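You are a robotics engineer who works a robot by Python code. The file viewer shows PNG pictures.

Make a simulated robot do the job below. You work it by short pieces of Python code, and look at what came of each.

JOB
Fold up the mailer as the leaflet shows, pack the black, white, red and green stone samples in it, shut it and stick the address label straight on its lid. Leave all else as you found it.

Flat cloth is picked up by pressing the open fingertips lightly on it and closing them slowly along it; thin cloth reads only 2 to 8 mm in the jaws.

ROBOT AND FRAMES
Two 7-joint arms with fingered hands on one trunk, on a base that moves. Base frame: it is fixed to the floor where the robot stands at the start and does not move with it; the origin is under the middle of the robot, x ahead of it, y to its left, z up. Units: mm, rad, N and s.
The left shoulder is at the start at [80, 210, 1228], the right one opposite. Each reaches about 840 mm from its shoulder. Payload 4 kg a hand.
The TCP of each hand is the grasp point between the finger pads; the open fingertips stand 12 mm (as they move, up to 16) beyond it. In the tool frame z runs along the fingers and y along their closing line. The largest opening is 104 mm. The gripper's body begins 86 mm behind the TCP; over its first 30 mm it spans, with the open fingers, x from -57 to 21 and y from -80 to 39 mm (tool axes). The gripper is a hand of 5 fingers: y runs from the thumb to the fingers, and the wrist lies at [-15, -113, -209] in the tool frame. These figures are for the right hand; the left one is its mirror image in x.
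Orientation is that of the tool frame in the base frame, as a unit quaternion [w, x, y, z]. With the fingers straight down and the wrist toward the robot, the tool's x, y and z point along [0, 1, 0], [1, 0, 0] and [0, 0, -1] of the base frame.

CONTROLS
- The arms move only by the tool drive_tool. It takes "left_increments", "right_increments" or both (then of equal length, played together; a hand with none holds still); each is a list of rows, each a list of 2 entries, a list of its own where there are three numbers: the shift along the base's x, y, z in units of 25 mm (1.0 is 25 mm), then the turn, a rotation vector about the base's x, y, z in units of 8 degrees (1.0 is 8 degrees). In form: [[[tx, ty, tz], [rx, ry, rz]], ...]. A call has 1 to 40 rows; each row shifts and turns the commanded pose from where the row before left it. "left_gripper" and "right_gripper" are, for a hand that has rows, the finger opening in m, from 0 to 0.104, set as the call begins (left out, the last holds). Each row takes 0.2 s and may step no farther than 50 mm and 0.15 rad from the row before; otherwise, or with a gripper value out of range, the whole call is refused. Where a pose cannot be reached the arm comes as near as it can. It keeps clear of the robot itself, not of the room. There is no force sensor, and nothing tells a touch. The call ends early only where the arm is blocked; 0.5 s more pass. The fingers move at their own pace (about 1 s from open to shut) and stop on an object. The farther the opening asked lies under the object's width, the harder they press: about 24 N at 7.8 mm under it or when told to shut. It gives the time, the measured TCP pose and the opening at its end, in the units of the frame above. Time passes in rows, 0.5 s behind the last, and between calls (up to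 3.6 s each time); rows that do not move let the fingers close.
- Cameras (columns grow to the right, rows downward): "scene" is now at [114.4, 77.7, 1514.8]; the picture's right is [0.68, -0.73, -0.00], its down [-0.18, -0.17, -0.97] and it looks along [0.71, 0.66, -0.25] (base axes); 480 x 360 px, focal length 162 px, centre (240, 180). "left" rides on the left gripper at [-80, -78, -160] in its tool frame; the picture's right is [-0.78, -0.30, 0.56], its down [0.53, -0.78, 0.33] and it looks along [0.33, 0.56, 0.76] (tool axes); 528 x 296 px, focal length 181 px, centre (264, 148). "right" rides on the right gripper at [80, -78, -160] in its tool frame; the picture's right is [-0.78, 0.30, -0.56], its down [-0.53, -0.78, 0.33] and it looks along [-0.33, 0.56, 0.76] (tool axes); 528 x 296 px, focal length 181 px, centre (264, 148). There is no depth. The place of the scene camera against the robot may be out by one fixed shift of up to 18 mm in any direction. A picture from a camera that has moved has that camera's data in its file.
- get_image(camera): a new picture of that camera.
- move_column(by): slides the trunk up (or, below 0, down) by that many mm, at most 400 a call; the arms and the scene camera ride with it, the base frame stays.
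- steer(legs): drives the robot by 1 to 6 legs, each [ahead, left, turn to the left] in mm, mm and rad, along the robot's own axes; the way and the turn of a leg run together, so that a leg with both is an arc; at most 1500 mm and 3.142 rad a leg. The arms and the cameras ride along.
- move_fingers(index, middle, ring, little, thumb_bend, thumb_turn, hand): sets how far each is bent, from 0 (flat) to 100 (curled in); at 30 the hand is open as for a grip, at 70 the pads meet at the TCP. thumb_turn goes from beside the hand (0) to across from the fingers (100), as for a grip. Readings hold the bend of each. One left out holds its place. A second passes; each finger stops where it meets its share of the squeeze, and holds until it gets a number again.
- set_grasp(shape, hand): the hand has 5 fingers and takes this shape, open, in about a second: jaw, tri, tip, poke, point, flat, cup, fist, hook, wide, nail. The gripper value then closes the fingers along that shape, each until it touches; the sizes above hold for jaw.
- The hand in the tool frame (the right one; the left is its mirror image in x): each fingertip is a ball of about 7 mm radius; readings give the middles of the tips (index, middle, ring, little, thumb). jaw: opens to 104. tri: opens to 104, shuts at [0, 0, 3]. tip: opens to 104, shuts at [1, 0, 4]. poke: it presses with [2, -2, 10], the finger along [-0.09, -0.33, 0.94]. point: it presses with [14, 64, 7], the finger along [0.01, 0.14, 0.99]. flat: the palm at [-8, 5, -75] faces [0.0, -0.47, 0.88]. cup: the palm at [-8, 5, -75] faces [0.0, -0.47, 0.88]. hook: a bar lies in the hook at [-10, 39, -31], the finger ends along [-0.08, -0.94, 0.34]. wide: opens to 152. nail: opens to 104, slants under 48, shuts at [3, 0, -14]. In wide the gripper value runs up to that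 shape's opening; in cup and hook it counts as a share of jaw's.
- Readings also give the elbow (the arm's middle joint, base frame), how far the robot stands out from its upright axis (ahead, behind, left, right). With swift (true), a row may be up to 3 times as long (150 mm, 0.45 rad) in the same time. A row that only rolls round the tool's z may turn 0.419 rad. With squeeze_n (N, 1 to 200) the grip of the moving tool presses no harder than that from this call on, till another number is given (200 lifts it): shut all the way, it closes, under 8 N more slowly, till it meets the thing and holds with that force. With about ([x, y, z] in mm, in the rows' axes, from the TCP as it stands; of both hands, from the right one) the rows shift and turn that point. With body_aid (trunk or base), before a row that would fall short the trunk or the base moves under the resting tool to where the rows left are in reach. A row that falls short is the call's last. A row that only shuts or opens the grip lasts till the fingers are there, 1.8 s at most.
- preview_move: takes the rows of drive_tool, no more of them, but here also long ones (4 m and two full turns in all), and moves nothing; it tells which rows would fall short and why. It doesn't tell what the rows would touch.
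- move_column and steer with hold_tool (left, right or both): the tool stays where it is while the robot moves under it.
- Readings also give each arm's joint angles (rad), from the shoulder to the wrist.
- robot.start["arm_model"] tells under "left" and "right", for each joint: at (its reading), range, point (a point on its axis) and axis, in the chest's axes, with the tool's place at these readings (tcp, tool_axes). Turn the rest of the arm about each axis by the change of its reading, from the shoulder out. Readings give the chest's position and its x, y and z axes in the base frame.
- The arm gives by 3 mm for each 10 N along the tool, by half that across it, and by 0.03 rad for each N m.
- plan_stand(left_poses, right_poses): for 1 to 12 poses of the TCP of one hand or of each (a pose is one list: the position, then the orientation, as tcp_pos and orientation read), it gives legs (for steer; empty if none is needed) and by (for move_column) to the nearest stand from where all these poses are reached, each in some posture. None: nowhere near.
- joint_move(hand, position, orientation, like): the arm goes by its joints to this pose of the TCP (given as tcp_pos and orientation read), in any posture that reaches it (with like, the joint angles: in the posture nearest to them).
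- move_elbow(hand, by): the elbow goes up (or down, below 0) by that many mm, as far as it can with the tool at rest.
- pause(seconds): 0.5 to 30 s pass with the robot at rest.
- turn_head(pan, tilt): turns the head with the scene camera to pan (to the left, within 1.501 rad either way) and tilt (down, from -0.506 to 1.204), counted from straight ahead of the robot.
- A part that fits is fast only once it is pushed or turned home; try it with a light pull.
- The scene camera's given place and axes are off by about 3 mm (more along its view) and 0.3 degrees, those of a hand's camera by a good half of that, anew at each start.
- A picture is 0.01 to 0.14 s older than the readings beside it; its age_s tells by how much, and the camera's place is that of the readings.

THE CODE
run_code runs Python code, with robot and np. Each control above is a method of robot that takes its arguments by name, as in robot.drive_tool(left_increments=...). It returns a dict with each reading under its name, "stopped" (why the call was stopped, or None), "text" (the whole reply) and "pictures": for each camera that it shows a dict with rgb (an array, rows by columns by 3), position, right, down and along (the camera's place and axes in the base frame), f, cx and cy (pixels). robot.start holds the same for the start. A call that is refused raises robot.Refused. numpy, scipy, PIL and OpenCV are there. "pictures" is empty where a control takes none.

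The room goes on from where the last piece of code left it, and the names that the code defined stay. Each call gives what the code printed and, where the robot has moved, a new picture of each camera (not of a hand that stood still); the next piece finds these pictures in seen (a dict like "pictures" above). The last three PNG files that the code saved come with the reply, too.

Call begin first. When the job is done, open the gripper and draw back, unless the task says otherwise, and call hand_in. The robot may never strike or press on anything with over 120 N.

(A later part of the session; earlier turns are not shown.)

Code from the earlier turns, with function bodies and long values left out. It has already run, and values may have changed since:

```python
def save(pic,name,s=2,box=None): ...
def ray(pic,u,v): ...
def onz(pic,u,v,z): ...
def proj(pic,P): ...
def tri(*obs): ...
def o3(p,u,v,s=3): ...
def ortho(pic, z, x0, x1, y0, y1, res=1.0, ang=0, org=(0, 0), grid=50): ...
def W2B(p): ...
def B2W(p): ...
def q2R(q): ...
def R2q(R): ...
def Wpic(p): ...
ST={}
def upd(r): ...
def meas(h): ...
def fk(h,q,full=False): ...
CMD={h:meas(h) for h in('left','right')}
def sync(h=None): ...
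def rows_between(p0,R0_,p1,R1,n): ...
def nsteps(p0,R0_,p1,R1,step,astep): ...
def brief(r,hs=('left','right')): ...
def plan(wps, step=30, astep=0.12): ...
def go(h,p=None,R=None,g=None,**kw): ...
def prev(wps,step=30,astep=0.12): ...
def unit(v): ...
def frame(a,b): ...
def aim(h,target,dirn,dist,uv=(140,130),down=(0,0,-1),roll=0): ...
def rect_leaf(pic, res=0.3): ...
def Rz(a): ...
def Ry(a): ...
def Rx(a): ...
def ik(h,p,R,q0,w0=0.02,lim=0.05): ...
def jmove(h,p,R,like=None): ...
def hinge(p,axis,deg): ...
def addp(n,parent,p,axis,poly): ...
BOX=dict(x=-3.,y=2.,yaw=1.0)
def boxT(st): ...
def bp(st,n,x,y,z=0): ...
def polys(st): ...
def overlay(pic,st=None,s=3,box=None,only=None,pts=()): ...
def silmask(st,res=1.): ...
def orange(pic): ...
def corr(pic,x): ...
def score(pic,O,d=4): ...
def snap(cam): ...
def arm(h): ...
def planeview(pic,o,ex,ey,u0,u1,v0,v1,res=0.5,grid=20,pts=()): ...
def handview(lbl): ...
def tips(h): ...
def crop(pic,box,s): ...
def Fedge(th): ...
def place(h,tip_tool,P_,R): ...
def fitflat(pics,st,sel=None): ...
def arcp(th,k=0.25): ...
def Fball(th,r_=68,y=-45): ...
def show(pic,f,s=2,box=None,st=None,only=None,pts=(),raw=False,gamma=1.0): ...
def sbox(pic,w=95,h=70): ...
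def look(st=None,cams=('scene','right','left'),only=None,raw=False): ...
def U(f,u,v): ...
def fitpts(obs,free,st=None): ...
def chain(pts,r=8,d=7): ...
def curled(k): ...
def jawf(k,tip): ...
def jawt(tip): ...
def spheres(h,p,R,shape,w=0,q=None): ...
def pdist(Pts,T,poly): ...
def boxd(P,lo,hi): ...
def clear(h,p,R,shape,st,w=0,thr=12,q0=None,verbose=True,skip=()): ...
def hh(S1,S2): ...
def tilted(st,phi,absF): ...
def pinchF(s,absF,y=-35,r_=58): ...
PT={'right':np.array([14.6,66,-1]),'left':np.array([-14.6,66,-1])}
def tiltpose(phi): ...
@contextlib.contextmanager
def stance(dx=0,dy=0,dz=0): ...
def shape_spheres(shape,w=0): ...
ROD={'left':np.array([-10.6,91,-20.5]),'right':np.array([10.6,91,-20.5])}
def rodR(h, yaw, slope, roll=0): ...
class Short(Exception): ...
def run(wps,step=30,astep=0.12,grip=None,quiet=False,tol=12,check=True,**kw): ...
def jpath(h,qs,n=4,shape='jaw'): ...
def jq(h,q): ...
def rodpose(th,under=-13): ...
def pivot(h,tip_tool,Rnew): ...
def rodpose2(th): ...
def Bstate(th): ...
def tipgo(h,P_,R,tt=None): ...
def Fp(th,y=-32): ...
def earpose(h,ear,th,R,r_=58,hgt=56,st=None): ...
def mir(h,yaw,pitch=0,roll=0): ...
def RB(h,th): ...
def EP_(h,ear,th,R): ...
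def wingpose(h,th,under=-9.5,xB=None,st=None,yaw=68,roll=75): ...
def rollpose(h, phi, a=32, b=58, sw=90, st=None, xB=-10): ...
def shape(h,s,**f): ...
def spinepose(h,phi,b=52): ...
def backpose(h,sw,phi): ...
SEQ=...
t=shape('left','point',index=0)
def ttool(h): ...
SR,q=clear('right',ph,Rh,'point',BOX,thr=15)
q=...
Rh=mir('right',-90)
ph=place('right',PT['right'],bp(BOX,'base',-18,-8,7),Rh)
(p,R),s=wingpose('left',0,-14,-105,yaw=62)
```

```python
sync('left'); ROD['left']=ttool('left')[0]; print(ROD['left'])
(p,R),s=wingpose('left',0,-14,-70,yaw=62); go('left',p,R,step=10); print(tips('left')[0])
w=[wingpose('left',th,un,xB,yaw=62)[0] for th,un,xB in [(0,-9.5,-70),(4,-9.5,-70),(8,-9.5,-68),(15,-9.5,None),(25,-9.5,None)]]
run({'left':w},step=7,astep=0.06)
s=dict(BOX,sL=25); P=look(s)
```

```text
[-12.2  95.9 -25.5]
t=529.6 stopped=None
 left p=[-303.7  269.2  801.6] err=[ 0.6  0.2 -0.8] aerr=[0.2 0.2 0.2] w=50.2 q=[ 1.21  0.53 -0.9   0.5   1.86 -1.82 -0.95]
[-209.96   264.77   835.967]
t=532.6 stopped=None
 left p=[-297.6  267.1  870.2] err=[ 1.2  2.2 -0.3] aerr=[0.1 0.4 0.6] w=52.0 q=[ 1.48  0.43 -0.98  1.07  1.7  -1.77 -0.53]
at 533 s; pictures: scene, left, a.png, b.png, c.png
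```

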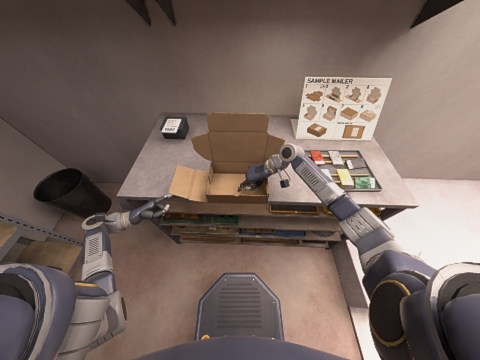

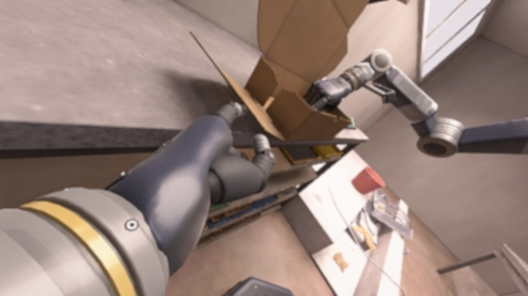

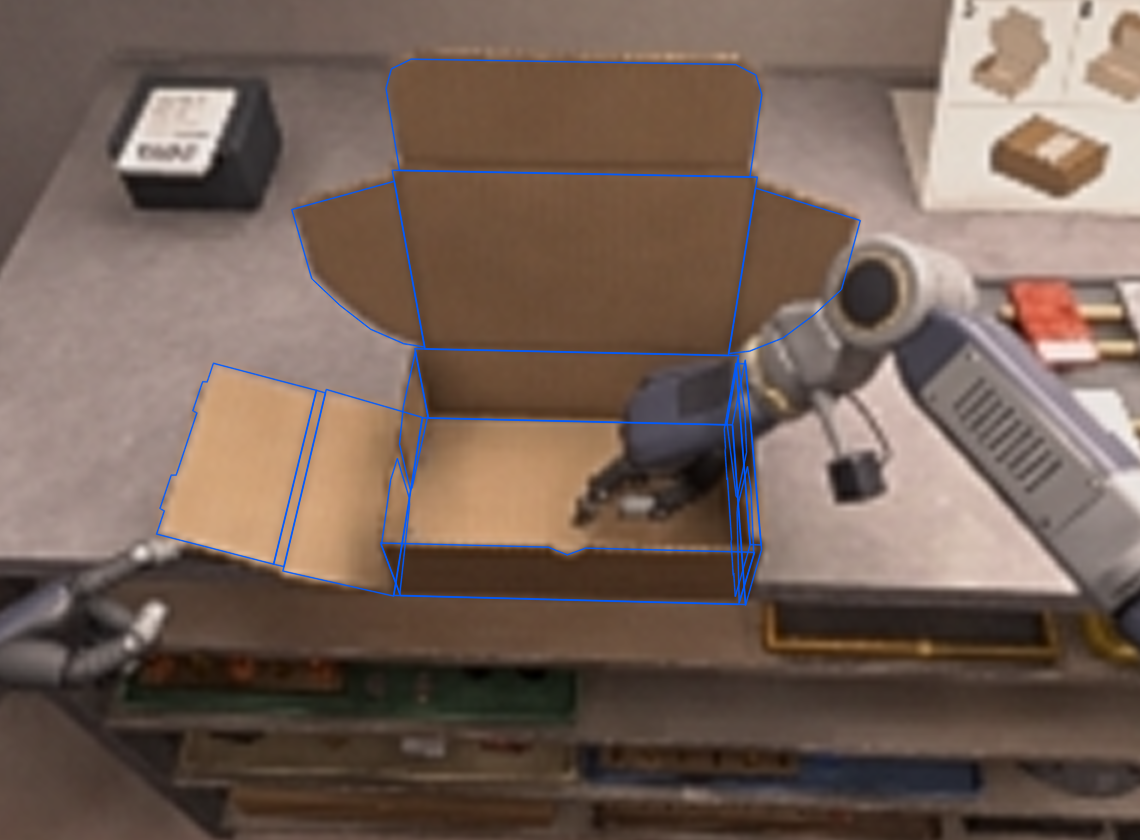

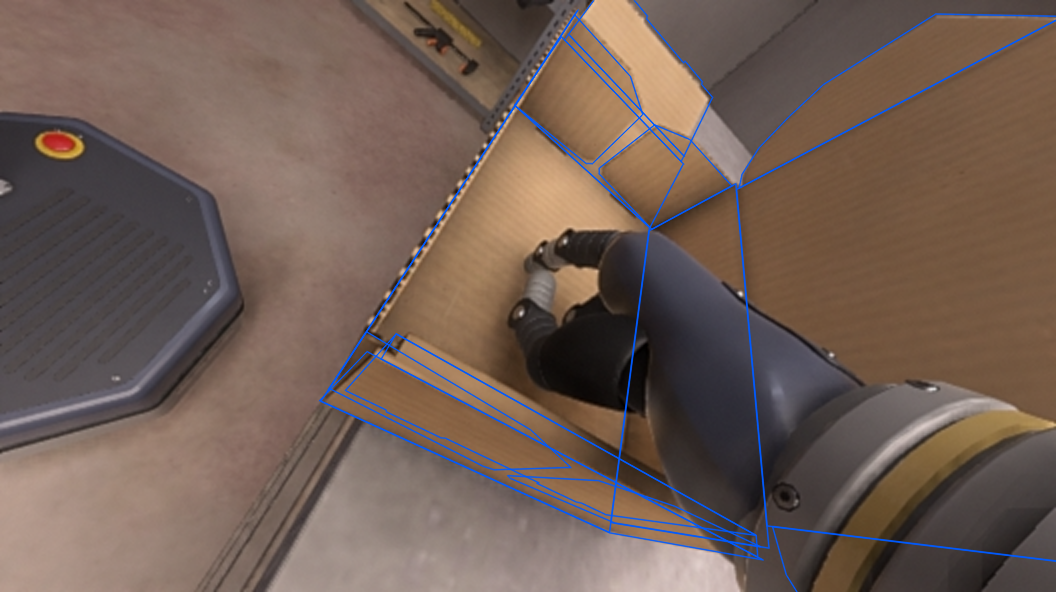

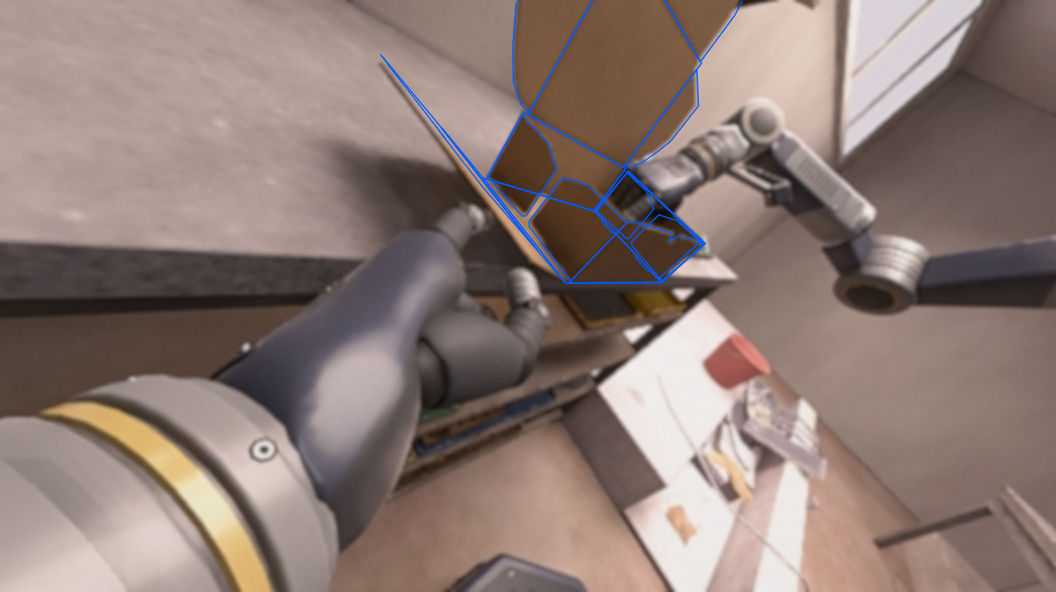

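```python
w=[wingpose('left',th,yaw=62)[0] for th in (35,45,55,65,75,82,88)]
run({'left':w},step=10,astep=0.08)
s=dict(BOX,sL=88); P=look(s)
```

```text
t=537.3 stopped=None
 left p=[-234.7  214.5  928.8] err=[3.6 2.1 1.3] aerr=[0.1 0.1 0.6] w=58.0 q=[ 1.32  0.54 -1.07  1.64  1.41 -1.52 -0.79]
at 538 s; pictures: scene, left, a.png, b.png, c.png
```

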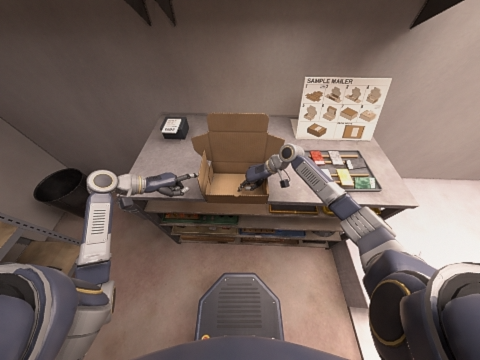

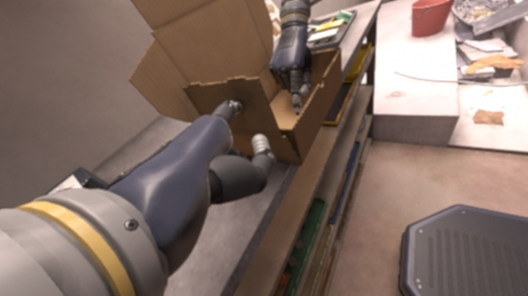

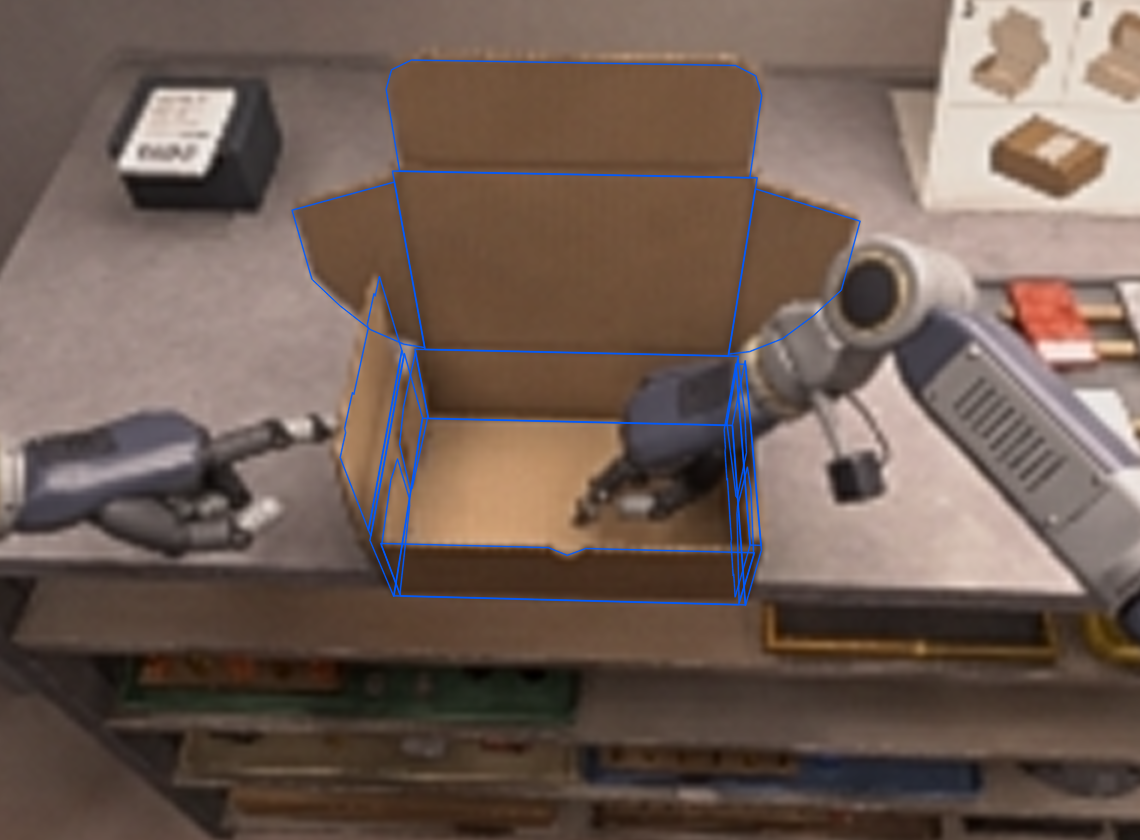

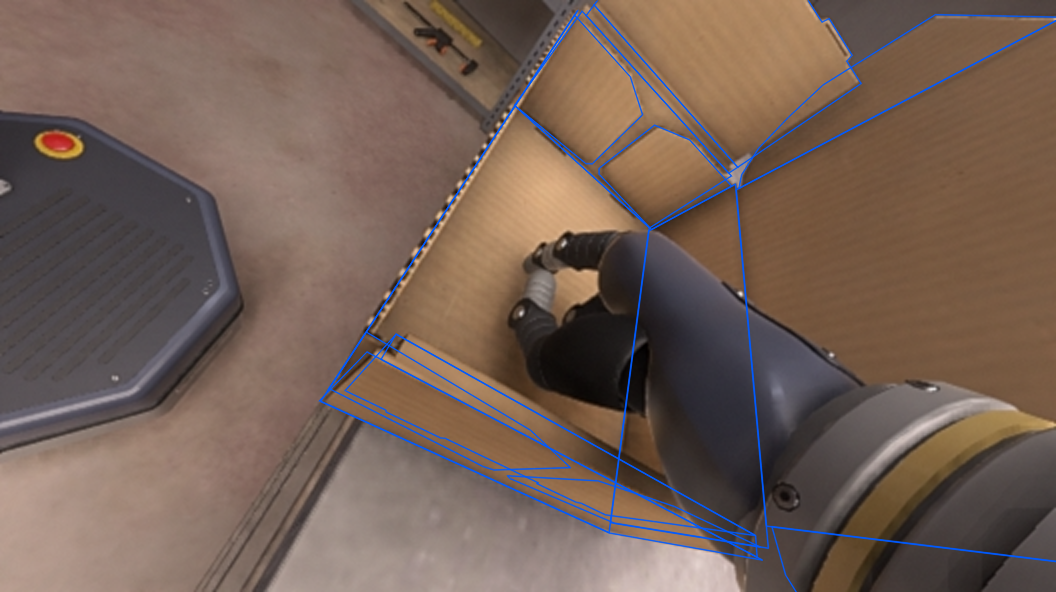

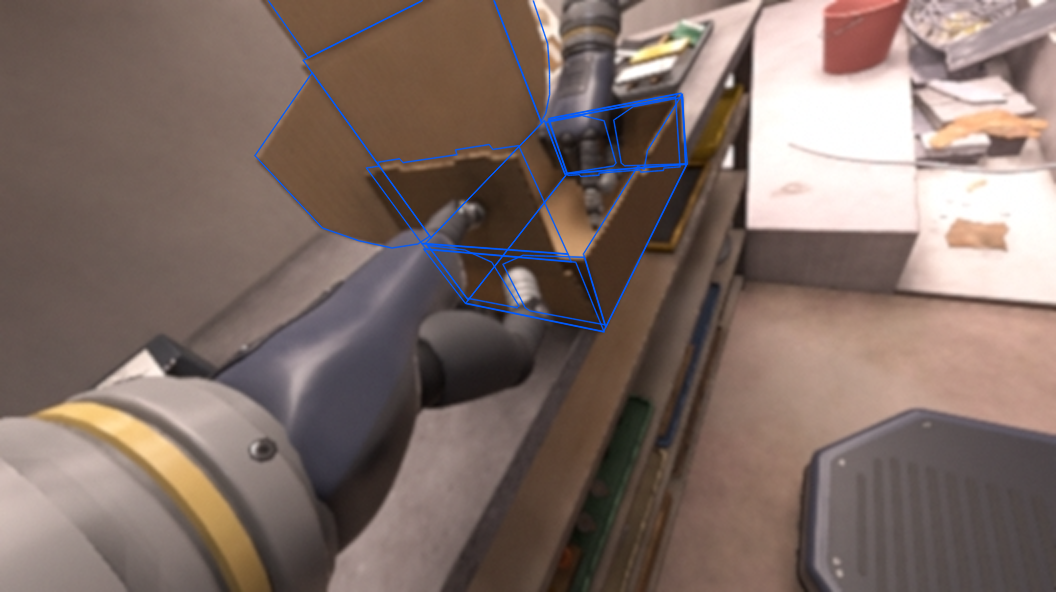

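```python
w=[spinepose('left',phi)[0] for phi in (0,10,20,30,40,50,60)]
run({'left':w},step=8,astep=0.08)
s=spinepose('left',60)[1]; P=look(s)
```

```text
t=541.0 stopped=None
 left p=[-178.6  180.6  934. ] err=[1.9 0.4 3.6] aerr=[-0.5  0.2  0.5] w=49.6 q=[ 0.94  0.82 -1.07  1.47  1.44 -1.48 -1.06]
at 541 s; pictures: scene, right, left, a.png, b.png, c.png
```

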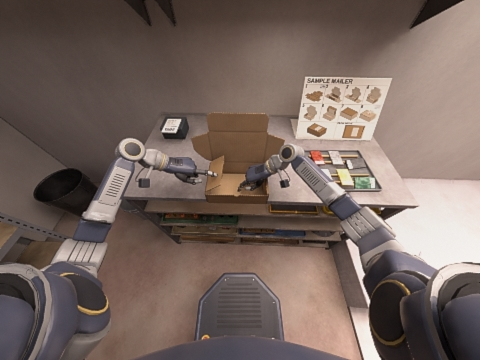

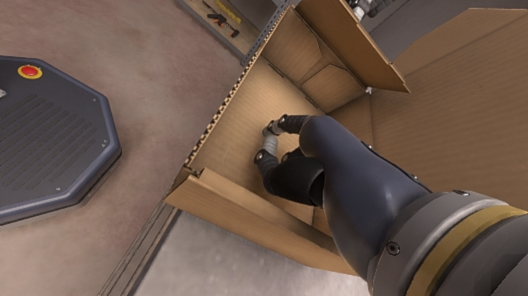

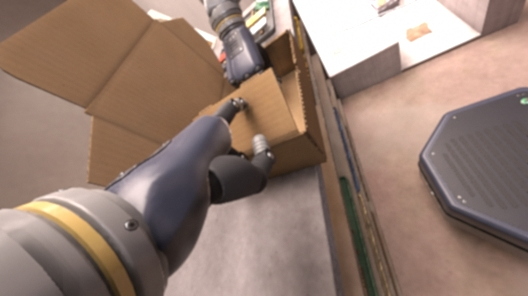

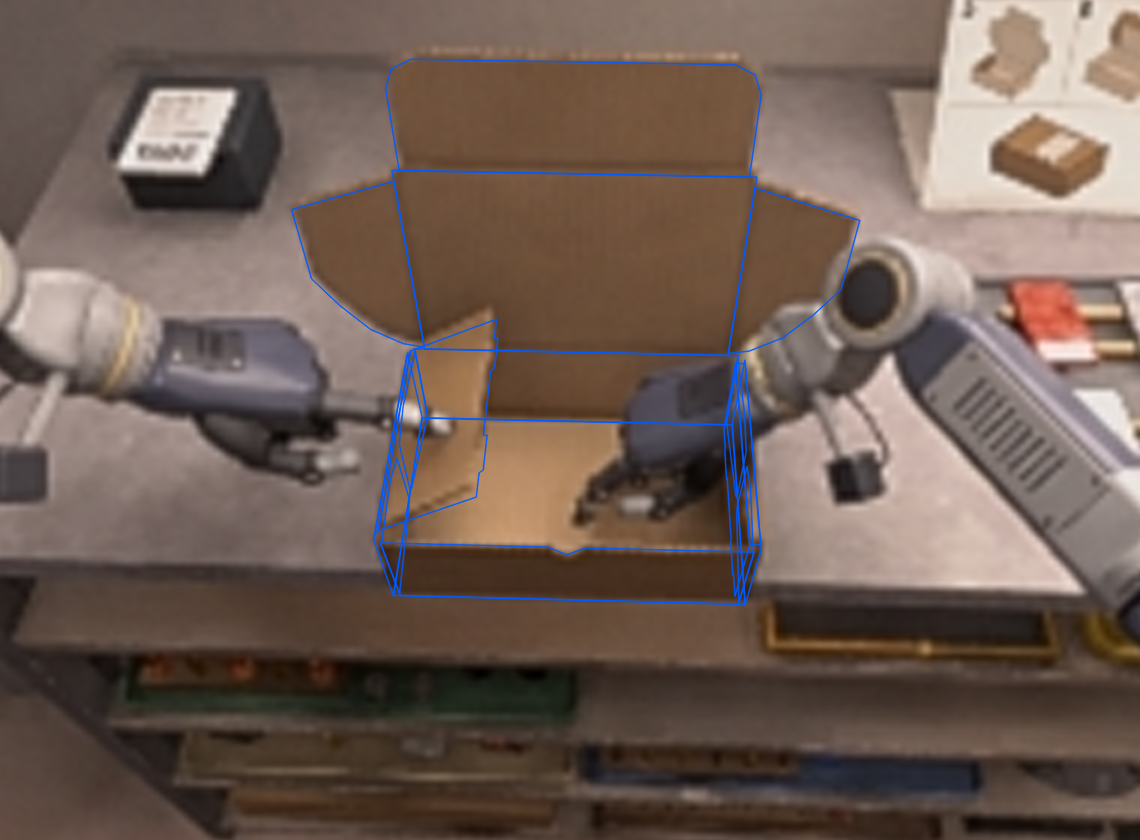

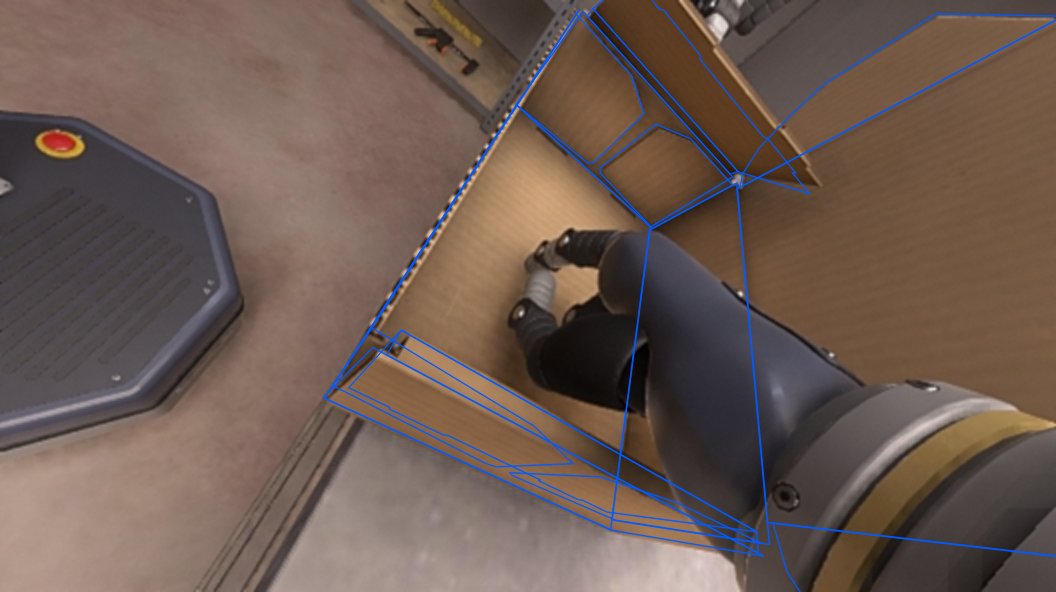

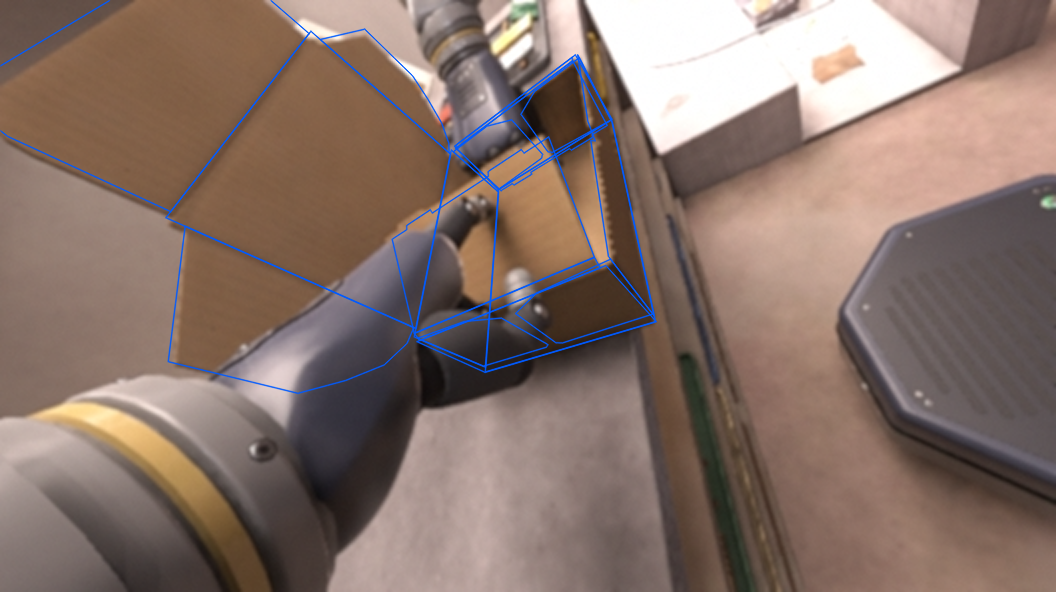

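```python
w=[spinepose('left',phi)[0] for phi in (70,80,90)]
run({'left':w},step=8,astep=0.08)
pic=snap('right'); show(pic,'a',2,None,spinepose('left',90)[1])
w=[backpose('left',*a) for a in [(88,75),(80,60),(68,50),(55,42),(45,35)]]
run({'left':w},step=10,astep=0.08)
go('left',CMD['left'][0]+[0,60,10],CMD['left'][1],step=15)
s=dict(BOX,sL=66,pL=20,iL=20)
show(snap('scene'),'b',6,sbox(P['scene']),s); show(snap('left'),'c',2,None,s)
```

```text
t=542.4 stopped=None
 left p=[-179.4  171.2  913. ] err=[2.2 1.2 0.3] aerr=[-0.4 -0.1  0.3] w=55.6 q=[ 0.91  0.82 -1.12  1.48  1.35 -1.45 -1.01]
t=547.9 stopped=None
 left p=[-172.7  299.6  914.9] err=[ 2.7  1.2 -0.1] aerr=[0.1 0.1 0.5] w=50.9 q=[ 1.06  0.88 -0.98  1.15  1.58 -1.61 -1.43]
t=549.3 stopped=None
 left p=[-172.3  359.7  924.4] err=[ 3.1  1.3 -0.6] aerr=[-0.2  0.2  0.5] w=50.9 q=[ 1.07  0.99 -0.95  0.97  1.63 -1.7  -1.56]
at 549 s; pictures: scene, right, left, a.png, b.png, c.png
```

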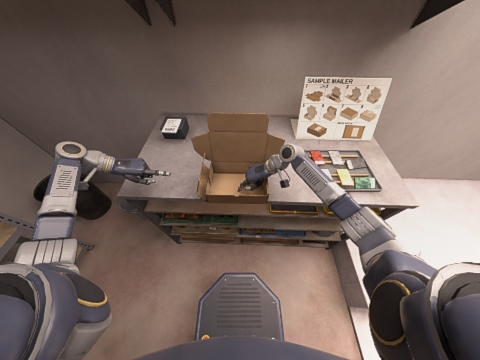

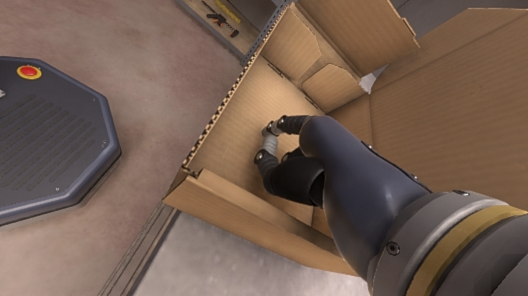

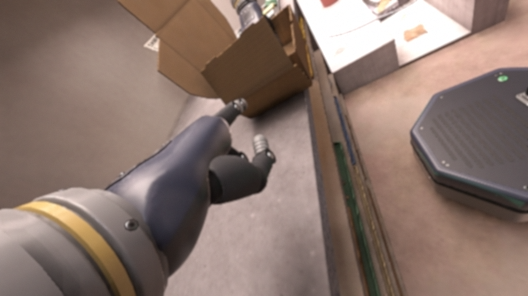

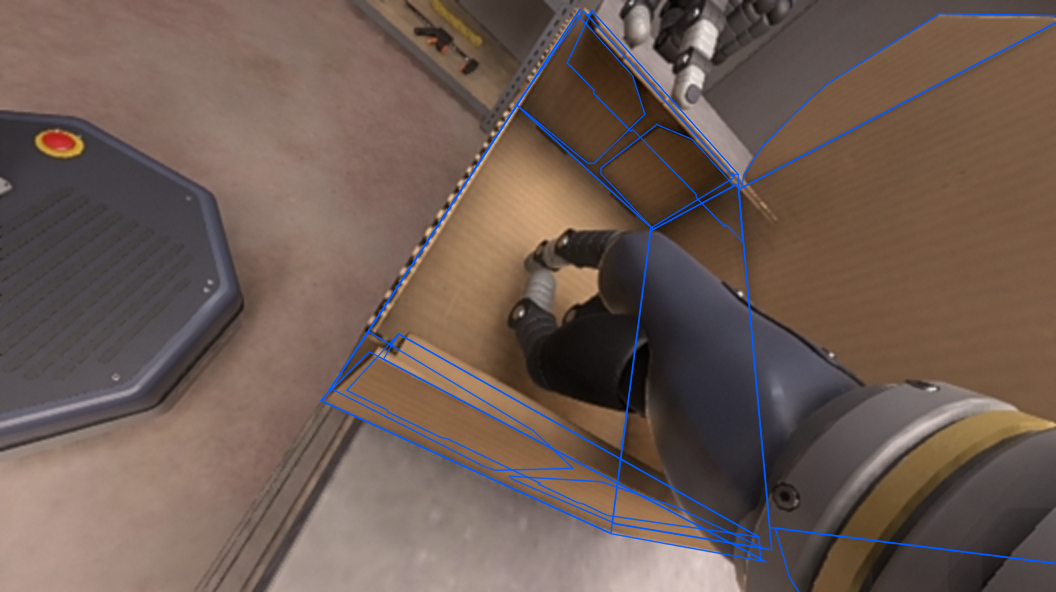

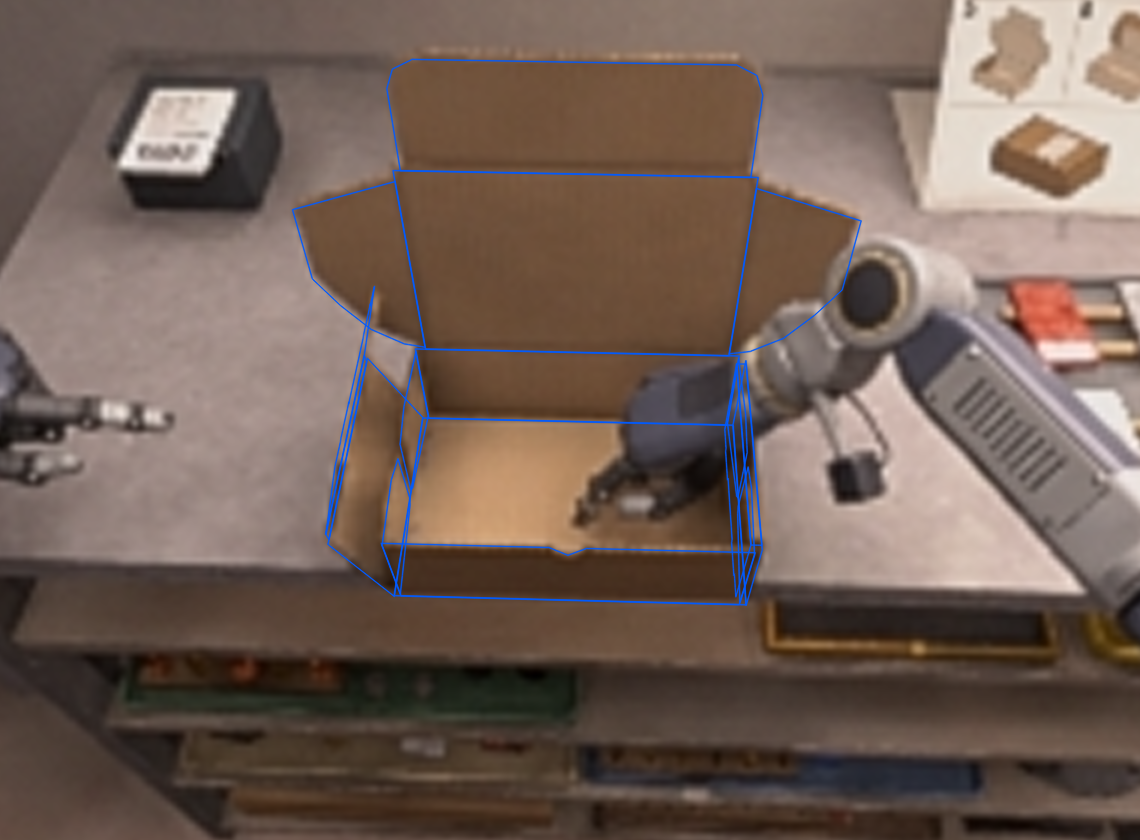

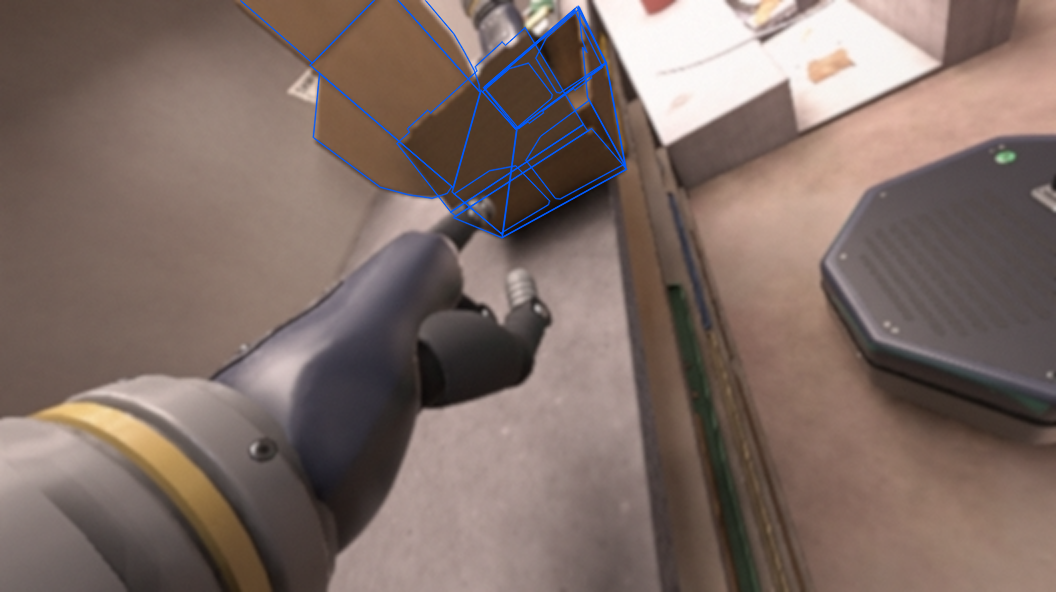

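```python
SR,_=clear('right',*meas('right'),'point',BOX,verbose=False)
q=None
for a in SEQ:
    (p,R),w,s=rollpose('left',*a); S,q=clear('left',p,R,'jaw',s,w=w,q0=q,thr=6); print('   ',a,round(w),hh(S,SR))
(p,R),w,s=rollpose('left',*SEQ[0]); 
clear('left',p+[0,80,0],R,'jaw',dict(BOX,sL=66,pL=20,iL=20),w=w,thr=20)
clear('left',p+[0,100,0],R,'jaw',dict(BOX,sL=66,pL=20,iL=20),w=104,thr=20);
```

```text
left [-156.  113.  933.] q [ 0.64  0.77 -0.84  0.86  1.99 -1.62 -1.69]  eFL 3@[0, -44, 3] | sL 0@[0, -44, 3] | iL 0@[-6, 44, 4]
    (70, 30, 55) 75 88
left [-156.  110.  928.] q [ 0.65  0.78 -0.88  0.94  1.91 -1.57 -1.63]  eFL 3@[0, -44, 3] | sL 0@[0, -44, 3] | iL 0@[-6, 44, 4]
    (80, 31, 56) 73 79
left [-156.  107.  923.] q [ 0.66  0.8  -0.92  1.01  1.83 -1.52 -1.55]  eFL 3@[0, -43, 3] | sL 0@[0, -43, 3] | iL 0@[-6, 43, 4]
    (90, 32, 58) 72 70
left [-156.  106.  917.] q [ 0.67  0.82 -0.96  1.07  1.75 -1.49 -1.49]  eFL 3@[0, -41, 3] | sL 0@[0, -41, 3] | iL 0@[-6, 41, 4]
    (100, 33, 58) 68 64
left [-156.  106.  911.] q [ 0.66  0.84 -1.    1.11  1.68 -1.47 -1.43]  eFL 2@[0, -39, 3] | sL 0@[0, -39, 3] | iL 0@[-6, 39, 4]
    (110, 35, 58) 64 60
left [-156.  107.  904.] q [ 0.66  0.86 -1.03  1.14  1.62 -1.45 -1.38]  eFL 2@[0, -37, 3] | sL 0@[0, -37, 3] | iL 0@[11, 37, 4]
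    (120, 38, 58) 60 58
left [-156.  109.  899.] q [ 0.65  0.88 -1.07  1.17  1.56 -1.44 -1.32]  eFL 2@[0, -34, 3] | sL 0@[0, -34, 3] | iL 0@[11, 34, 4]
    (130, 40, 58) 54 59
left [-156.  112.  893.] q [ 0.64  0.9  -1.1   1.18  1.52 -1.43 -1.29]  eFL 2@[0, -30, 3] | sL 0@[0, -30, 3] | iL 0@[-6, 30, 4]
    (140, 43, 57) 47 60
left [-156.  115.  889.] q [ 0.64  0.91 -1.12  1.19  1.48 -1.43 -1.26]  eFL 2@[0, -26, 3] | sL 0@[0, -26, 3] | iL 0@[-6, 26, 4]
    (150, 45, 55) 38 64
left [-156.  119.  885.] q [ 0.63  0.92 -1.14  1.2   1.44 -1.43 -1.23]  eFL 2@[0, -22, 3] | sL 0@[0, -22, 3] | iL 0@[-6, 22, 4]
    (160, 48, 55) 30 67
left [-156.  123.  880.] q [ 0.63  0.92 -1.15  1.19  1.43 -1.42 -1.24]  eFL 2@[0, -18, 3] | sL 0@[0, -18, 3] | iL 0@[-6, 18, 4]
    (170, 52, 55) 21 71
left [-155.  128.  877.] q [ 0.64  0.92 -1.15  1.18  1.43 -1.43 -1.25]  eFL 2@[0, -13, 3] | sL 0@[0, -13, 3] | iL 0@[-6, 13, 4]
    (180, 55, 55) 12 76
left [-156.  193.  933.] q [ 0.7   0.87 -0.79  0.67  1.98 -1.81 -1.79]  iL -5@[11, 44, 4]
left [-156.  213.  933.] q [ 0.7   0.9  -0.78  0.6   1.97 -1.85 -1.82]  iL 8@[-6, 59, 4]
at 549 s; pictures: none, as the robot has not moved
```

```python
shape('left','jaw')
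sync('left')
(p,R),w,s=rollpose('left',*SEQ[0])
go('left',p+[0,125,15],R,g=w)
sync('left')
go('left',p+[0,105,0],R,step=15)
go('left',p,R,step=12)
for a in SEQ[1:6]:
    (p,R),w,s=rollpose('left',*a); go('left',p,R,g=w,step=5,astep=0.05,squeeze_n=25)
P=look(s)
```

```text
t=554.2 stopped=None
 left p=[-155.9  236.4  948.8] err=[ 0.1 -1.3  0.9] aerr=[-0.2  0.  -0.3] w=73.0 q=[ 0.74  0.95 -0.8   0.58  2.   -1.9  -1.8 ]
t=555.2 stopped=None
 left p=[-156.4  219.2  932.3] err=[-0.5  1.5 -0.6] aerr=[-0.   0.2  0.2] w=73.0 q=[ 0.72  0.91 -0.8   0.6   1.99 -1.86 -1.82]
t=557.5 stopped=None
 left p=[-157.2  113.2  934.2] err=[-1.3  0.5  1.3] aerr=[-0.   0.2  0.2] w=73.0 q=[ 0.65  0.76 -0.82  0.89  1.96 -1.63 -1.67]
t=558.6 stopped=None
 left p=[-156.4  111.   929.1] err=[-0.3  1.3  1. ] aerr=[-0.3 -0.2  0.1] w=72.8 q=[ 0.66  0.77 -0.85  0.96  1.88 -1.58 -1.62]
t=559.7 stopped=None
 left p=[-157.9  108.3  924.8] err=[-1.8  1.5  1.9] aerr=[-0.3 -0.   0.3] w=70.9 q=[ 0.68  0.79 -0.92  1.04  1.82 -1.53 -1.54]
t=560.7 stopped=None
 left p=[-156.7  107.4  917.3] err=[-0.6  1.4  0.1] aerr=[-0.  -0.1  0.2] w=69.0 q=[ 0.68  0.81 -0.95  1.09  1.74 -1.5  -1.48]
t=561.6 stopped=None
 left p=[-157.5  107.3  911.4] err=[-1.3  1.4  0.4] aerr=[-0.1  0.1  0.1] w=64.2 q=[ 0.67  0.83 -0.99  1.13  1.66 -1.48 -1.42]
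t=562.5 stopped=None
 left p=[-155.7  108.9  905. ] err=[0.4 2.  0.6] aerr=[ 0.  -0.3  0.3] w=61.2 q=[ 0.67  0.84 -1.02  1.16  1.6  -1.46 -1.37]
at 562 s; pictures: scene, left, a.png, b.png, c.png
```

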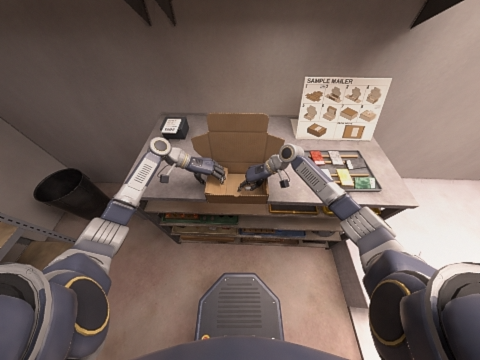

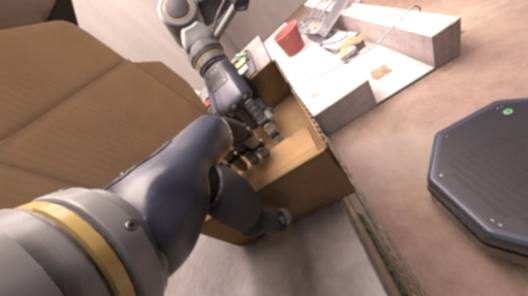

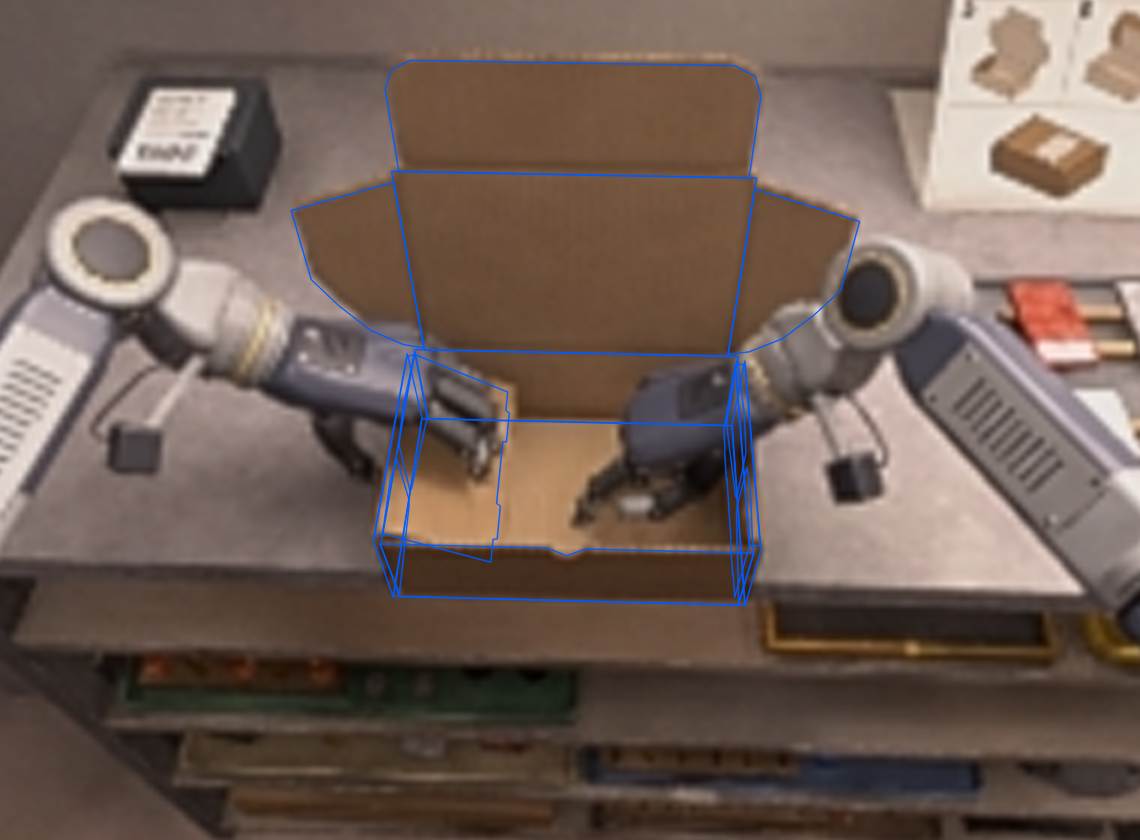

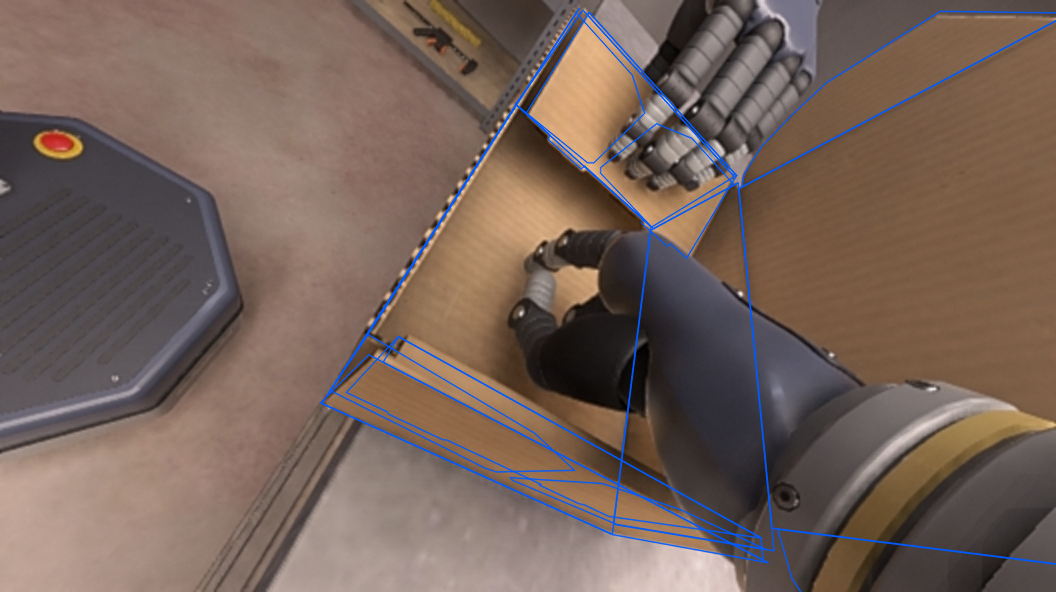

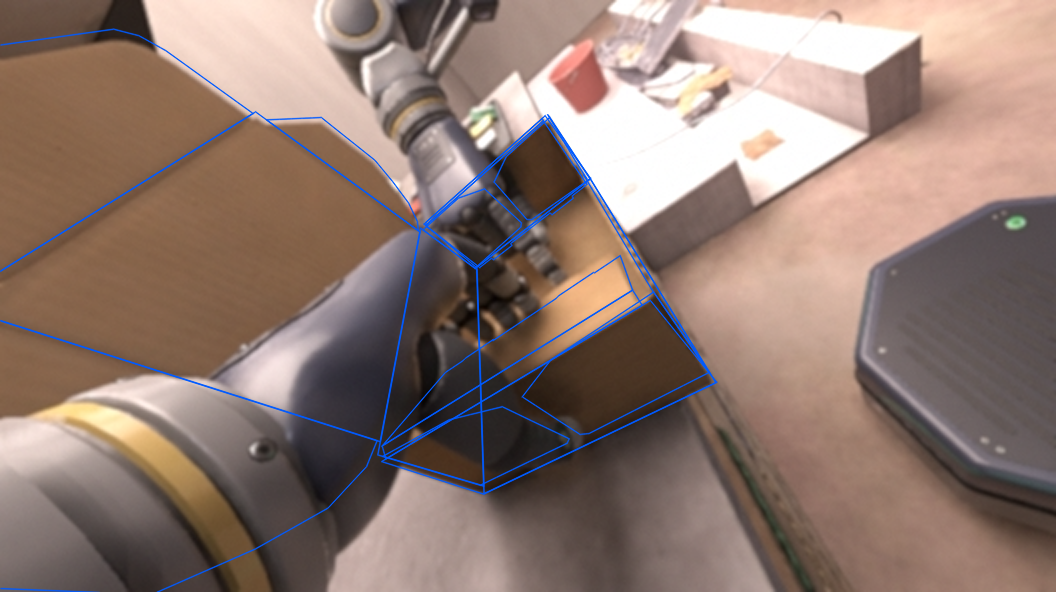

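```python
for a in SEQ[6:11]:
    (p,R),w,s=rollpose('left',*a); go('left',p,R,g=w,step=5,astep=0.05,squeeze_n=25)
print(tips('left'))
P=look(s)
show(P['right'],'b',7,(230,0,400,140),raw=True,gamma=0.8)
```

```text
t=563.4 stopped=None
 left p=[-156.5  109.8  898.8] err=[-0.4  1.1  0.2] aerr=[-0.2 -0.1  0.2] w=48.2 q=[ 0.66  0.86 -1.05  1.19  1.53 -1.45 -1.32]
t=564.3 stopped=None
 left p=[-156.4  111.5  895.2] err=[-0.5 -0.1  2.1] aerr=[-0.1  0.1  0.3] w=45.0 q=[ 0.65  0.88 -1.07  1.2   1.49 -1.45 -1.28]
t=565.2 stopped=None
 left p=[-156.7  116.4  890.3] err=[-0.8  0.9  1.1] aerr=[-0.  -0.4  0.3] w=38.2 q=[ 0.65  0.9  -1.11  1.22  1.46 -1.43 -1.25]
t=566.5 stopped=None
 left p=[-157.4  121.9  886.4] err=[-1.7  2.8  1.8] aerr=[ 0.2 -0.4  0.3] w=28.4 q=[ 0.64  0.92 -1.13  1.23  1.42 -1.44 -1.22]
t=567.4 stopped=None
 left p=[-156.6  123.5  886.2] err=[-1. -0.  6.] aerr=[-0.8 -0.7  0.3] w=25.4 q=[ 0.65  0.91 -1.13  1.22  1.42 -1.44 -1.23]
[[-162.929  103.921  883.236]
 [-146.058  102.707  883.354]
 [-129.599   99.364  887.302]
 [-113.54   105.448  898.296]
 [-155.191  138.526  884.576]]
at 567 s; pictures: scene, right, left, a.png, c.png, b.png
```

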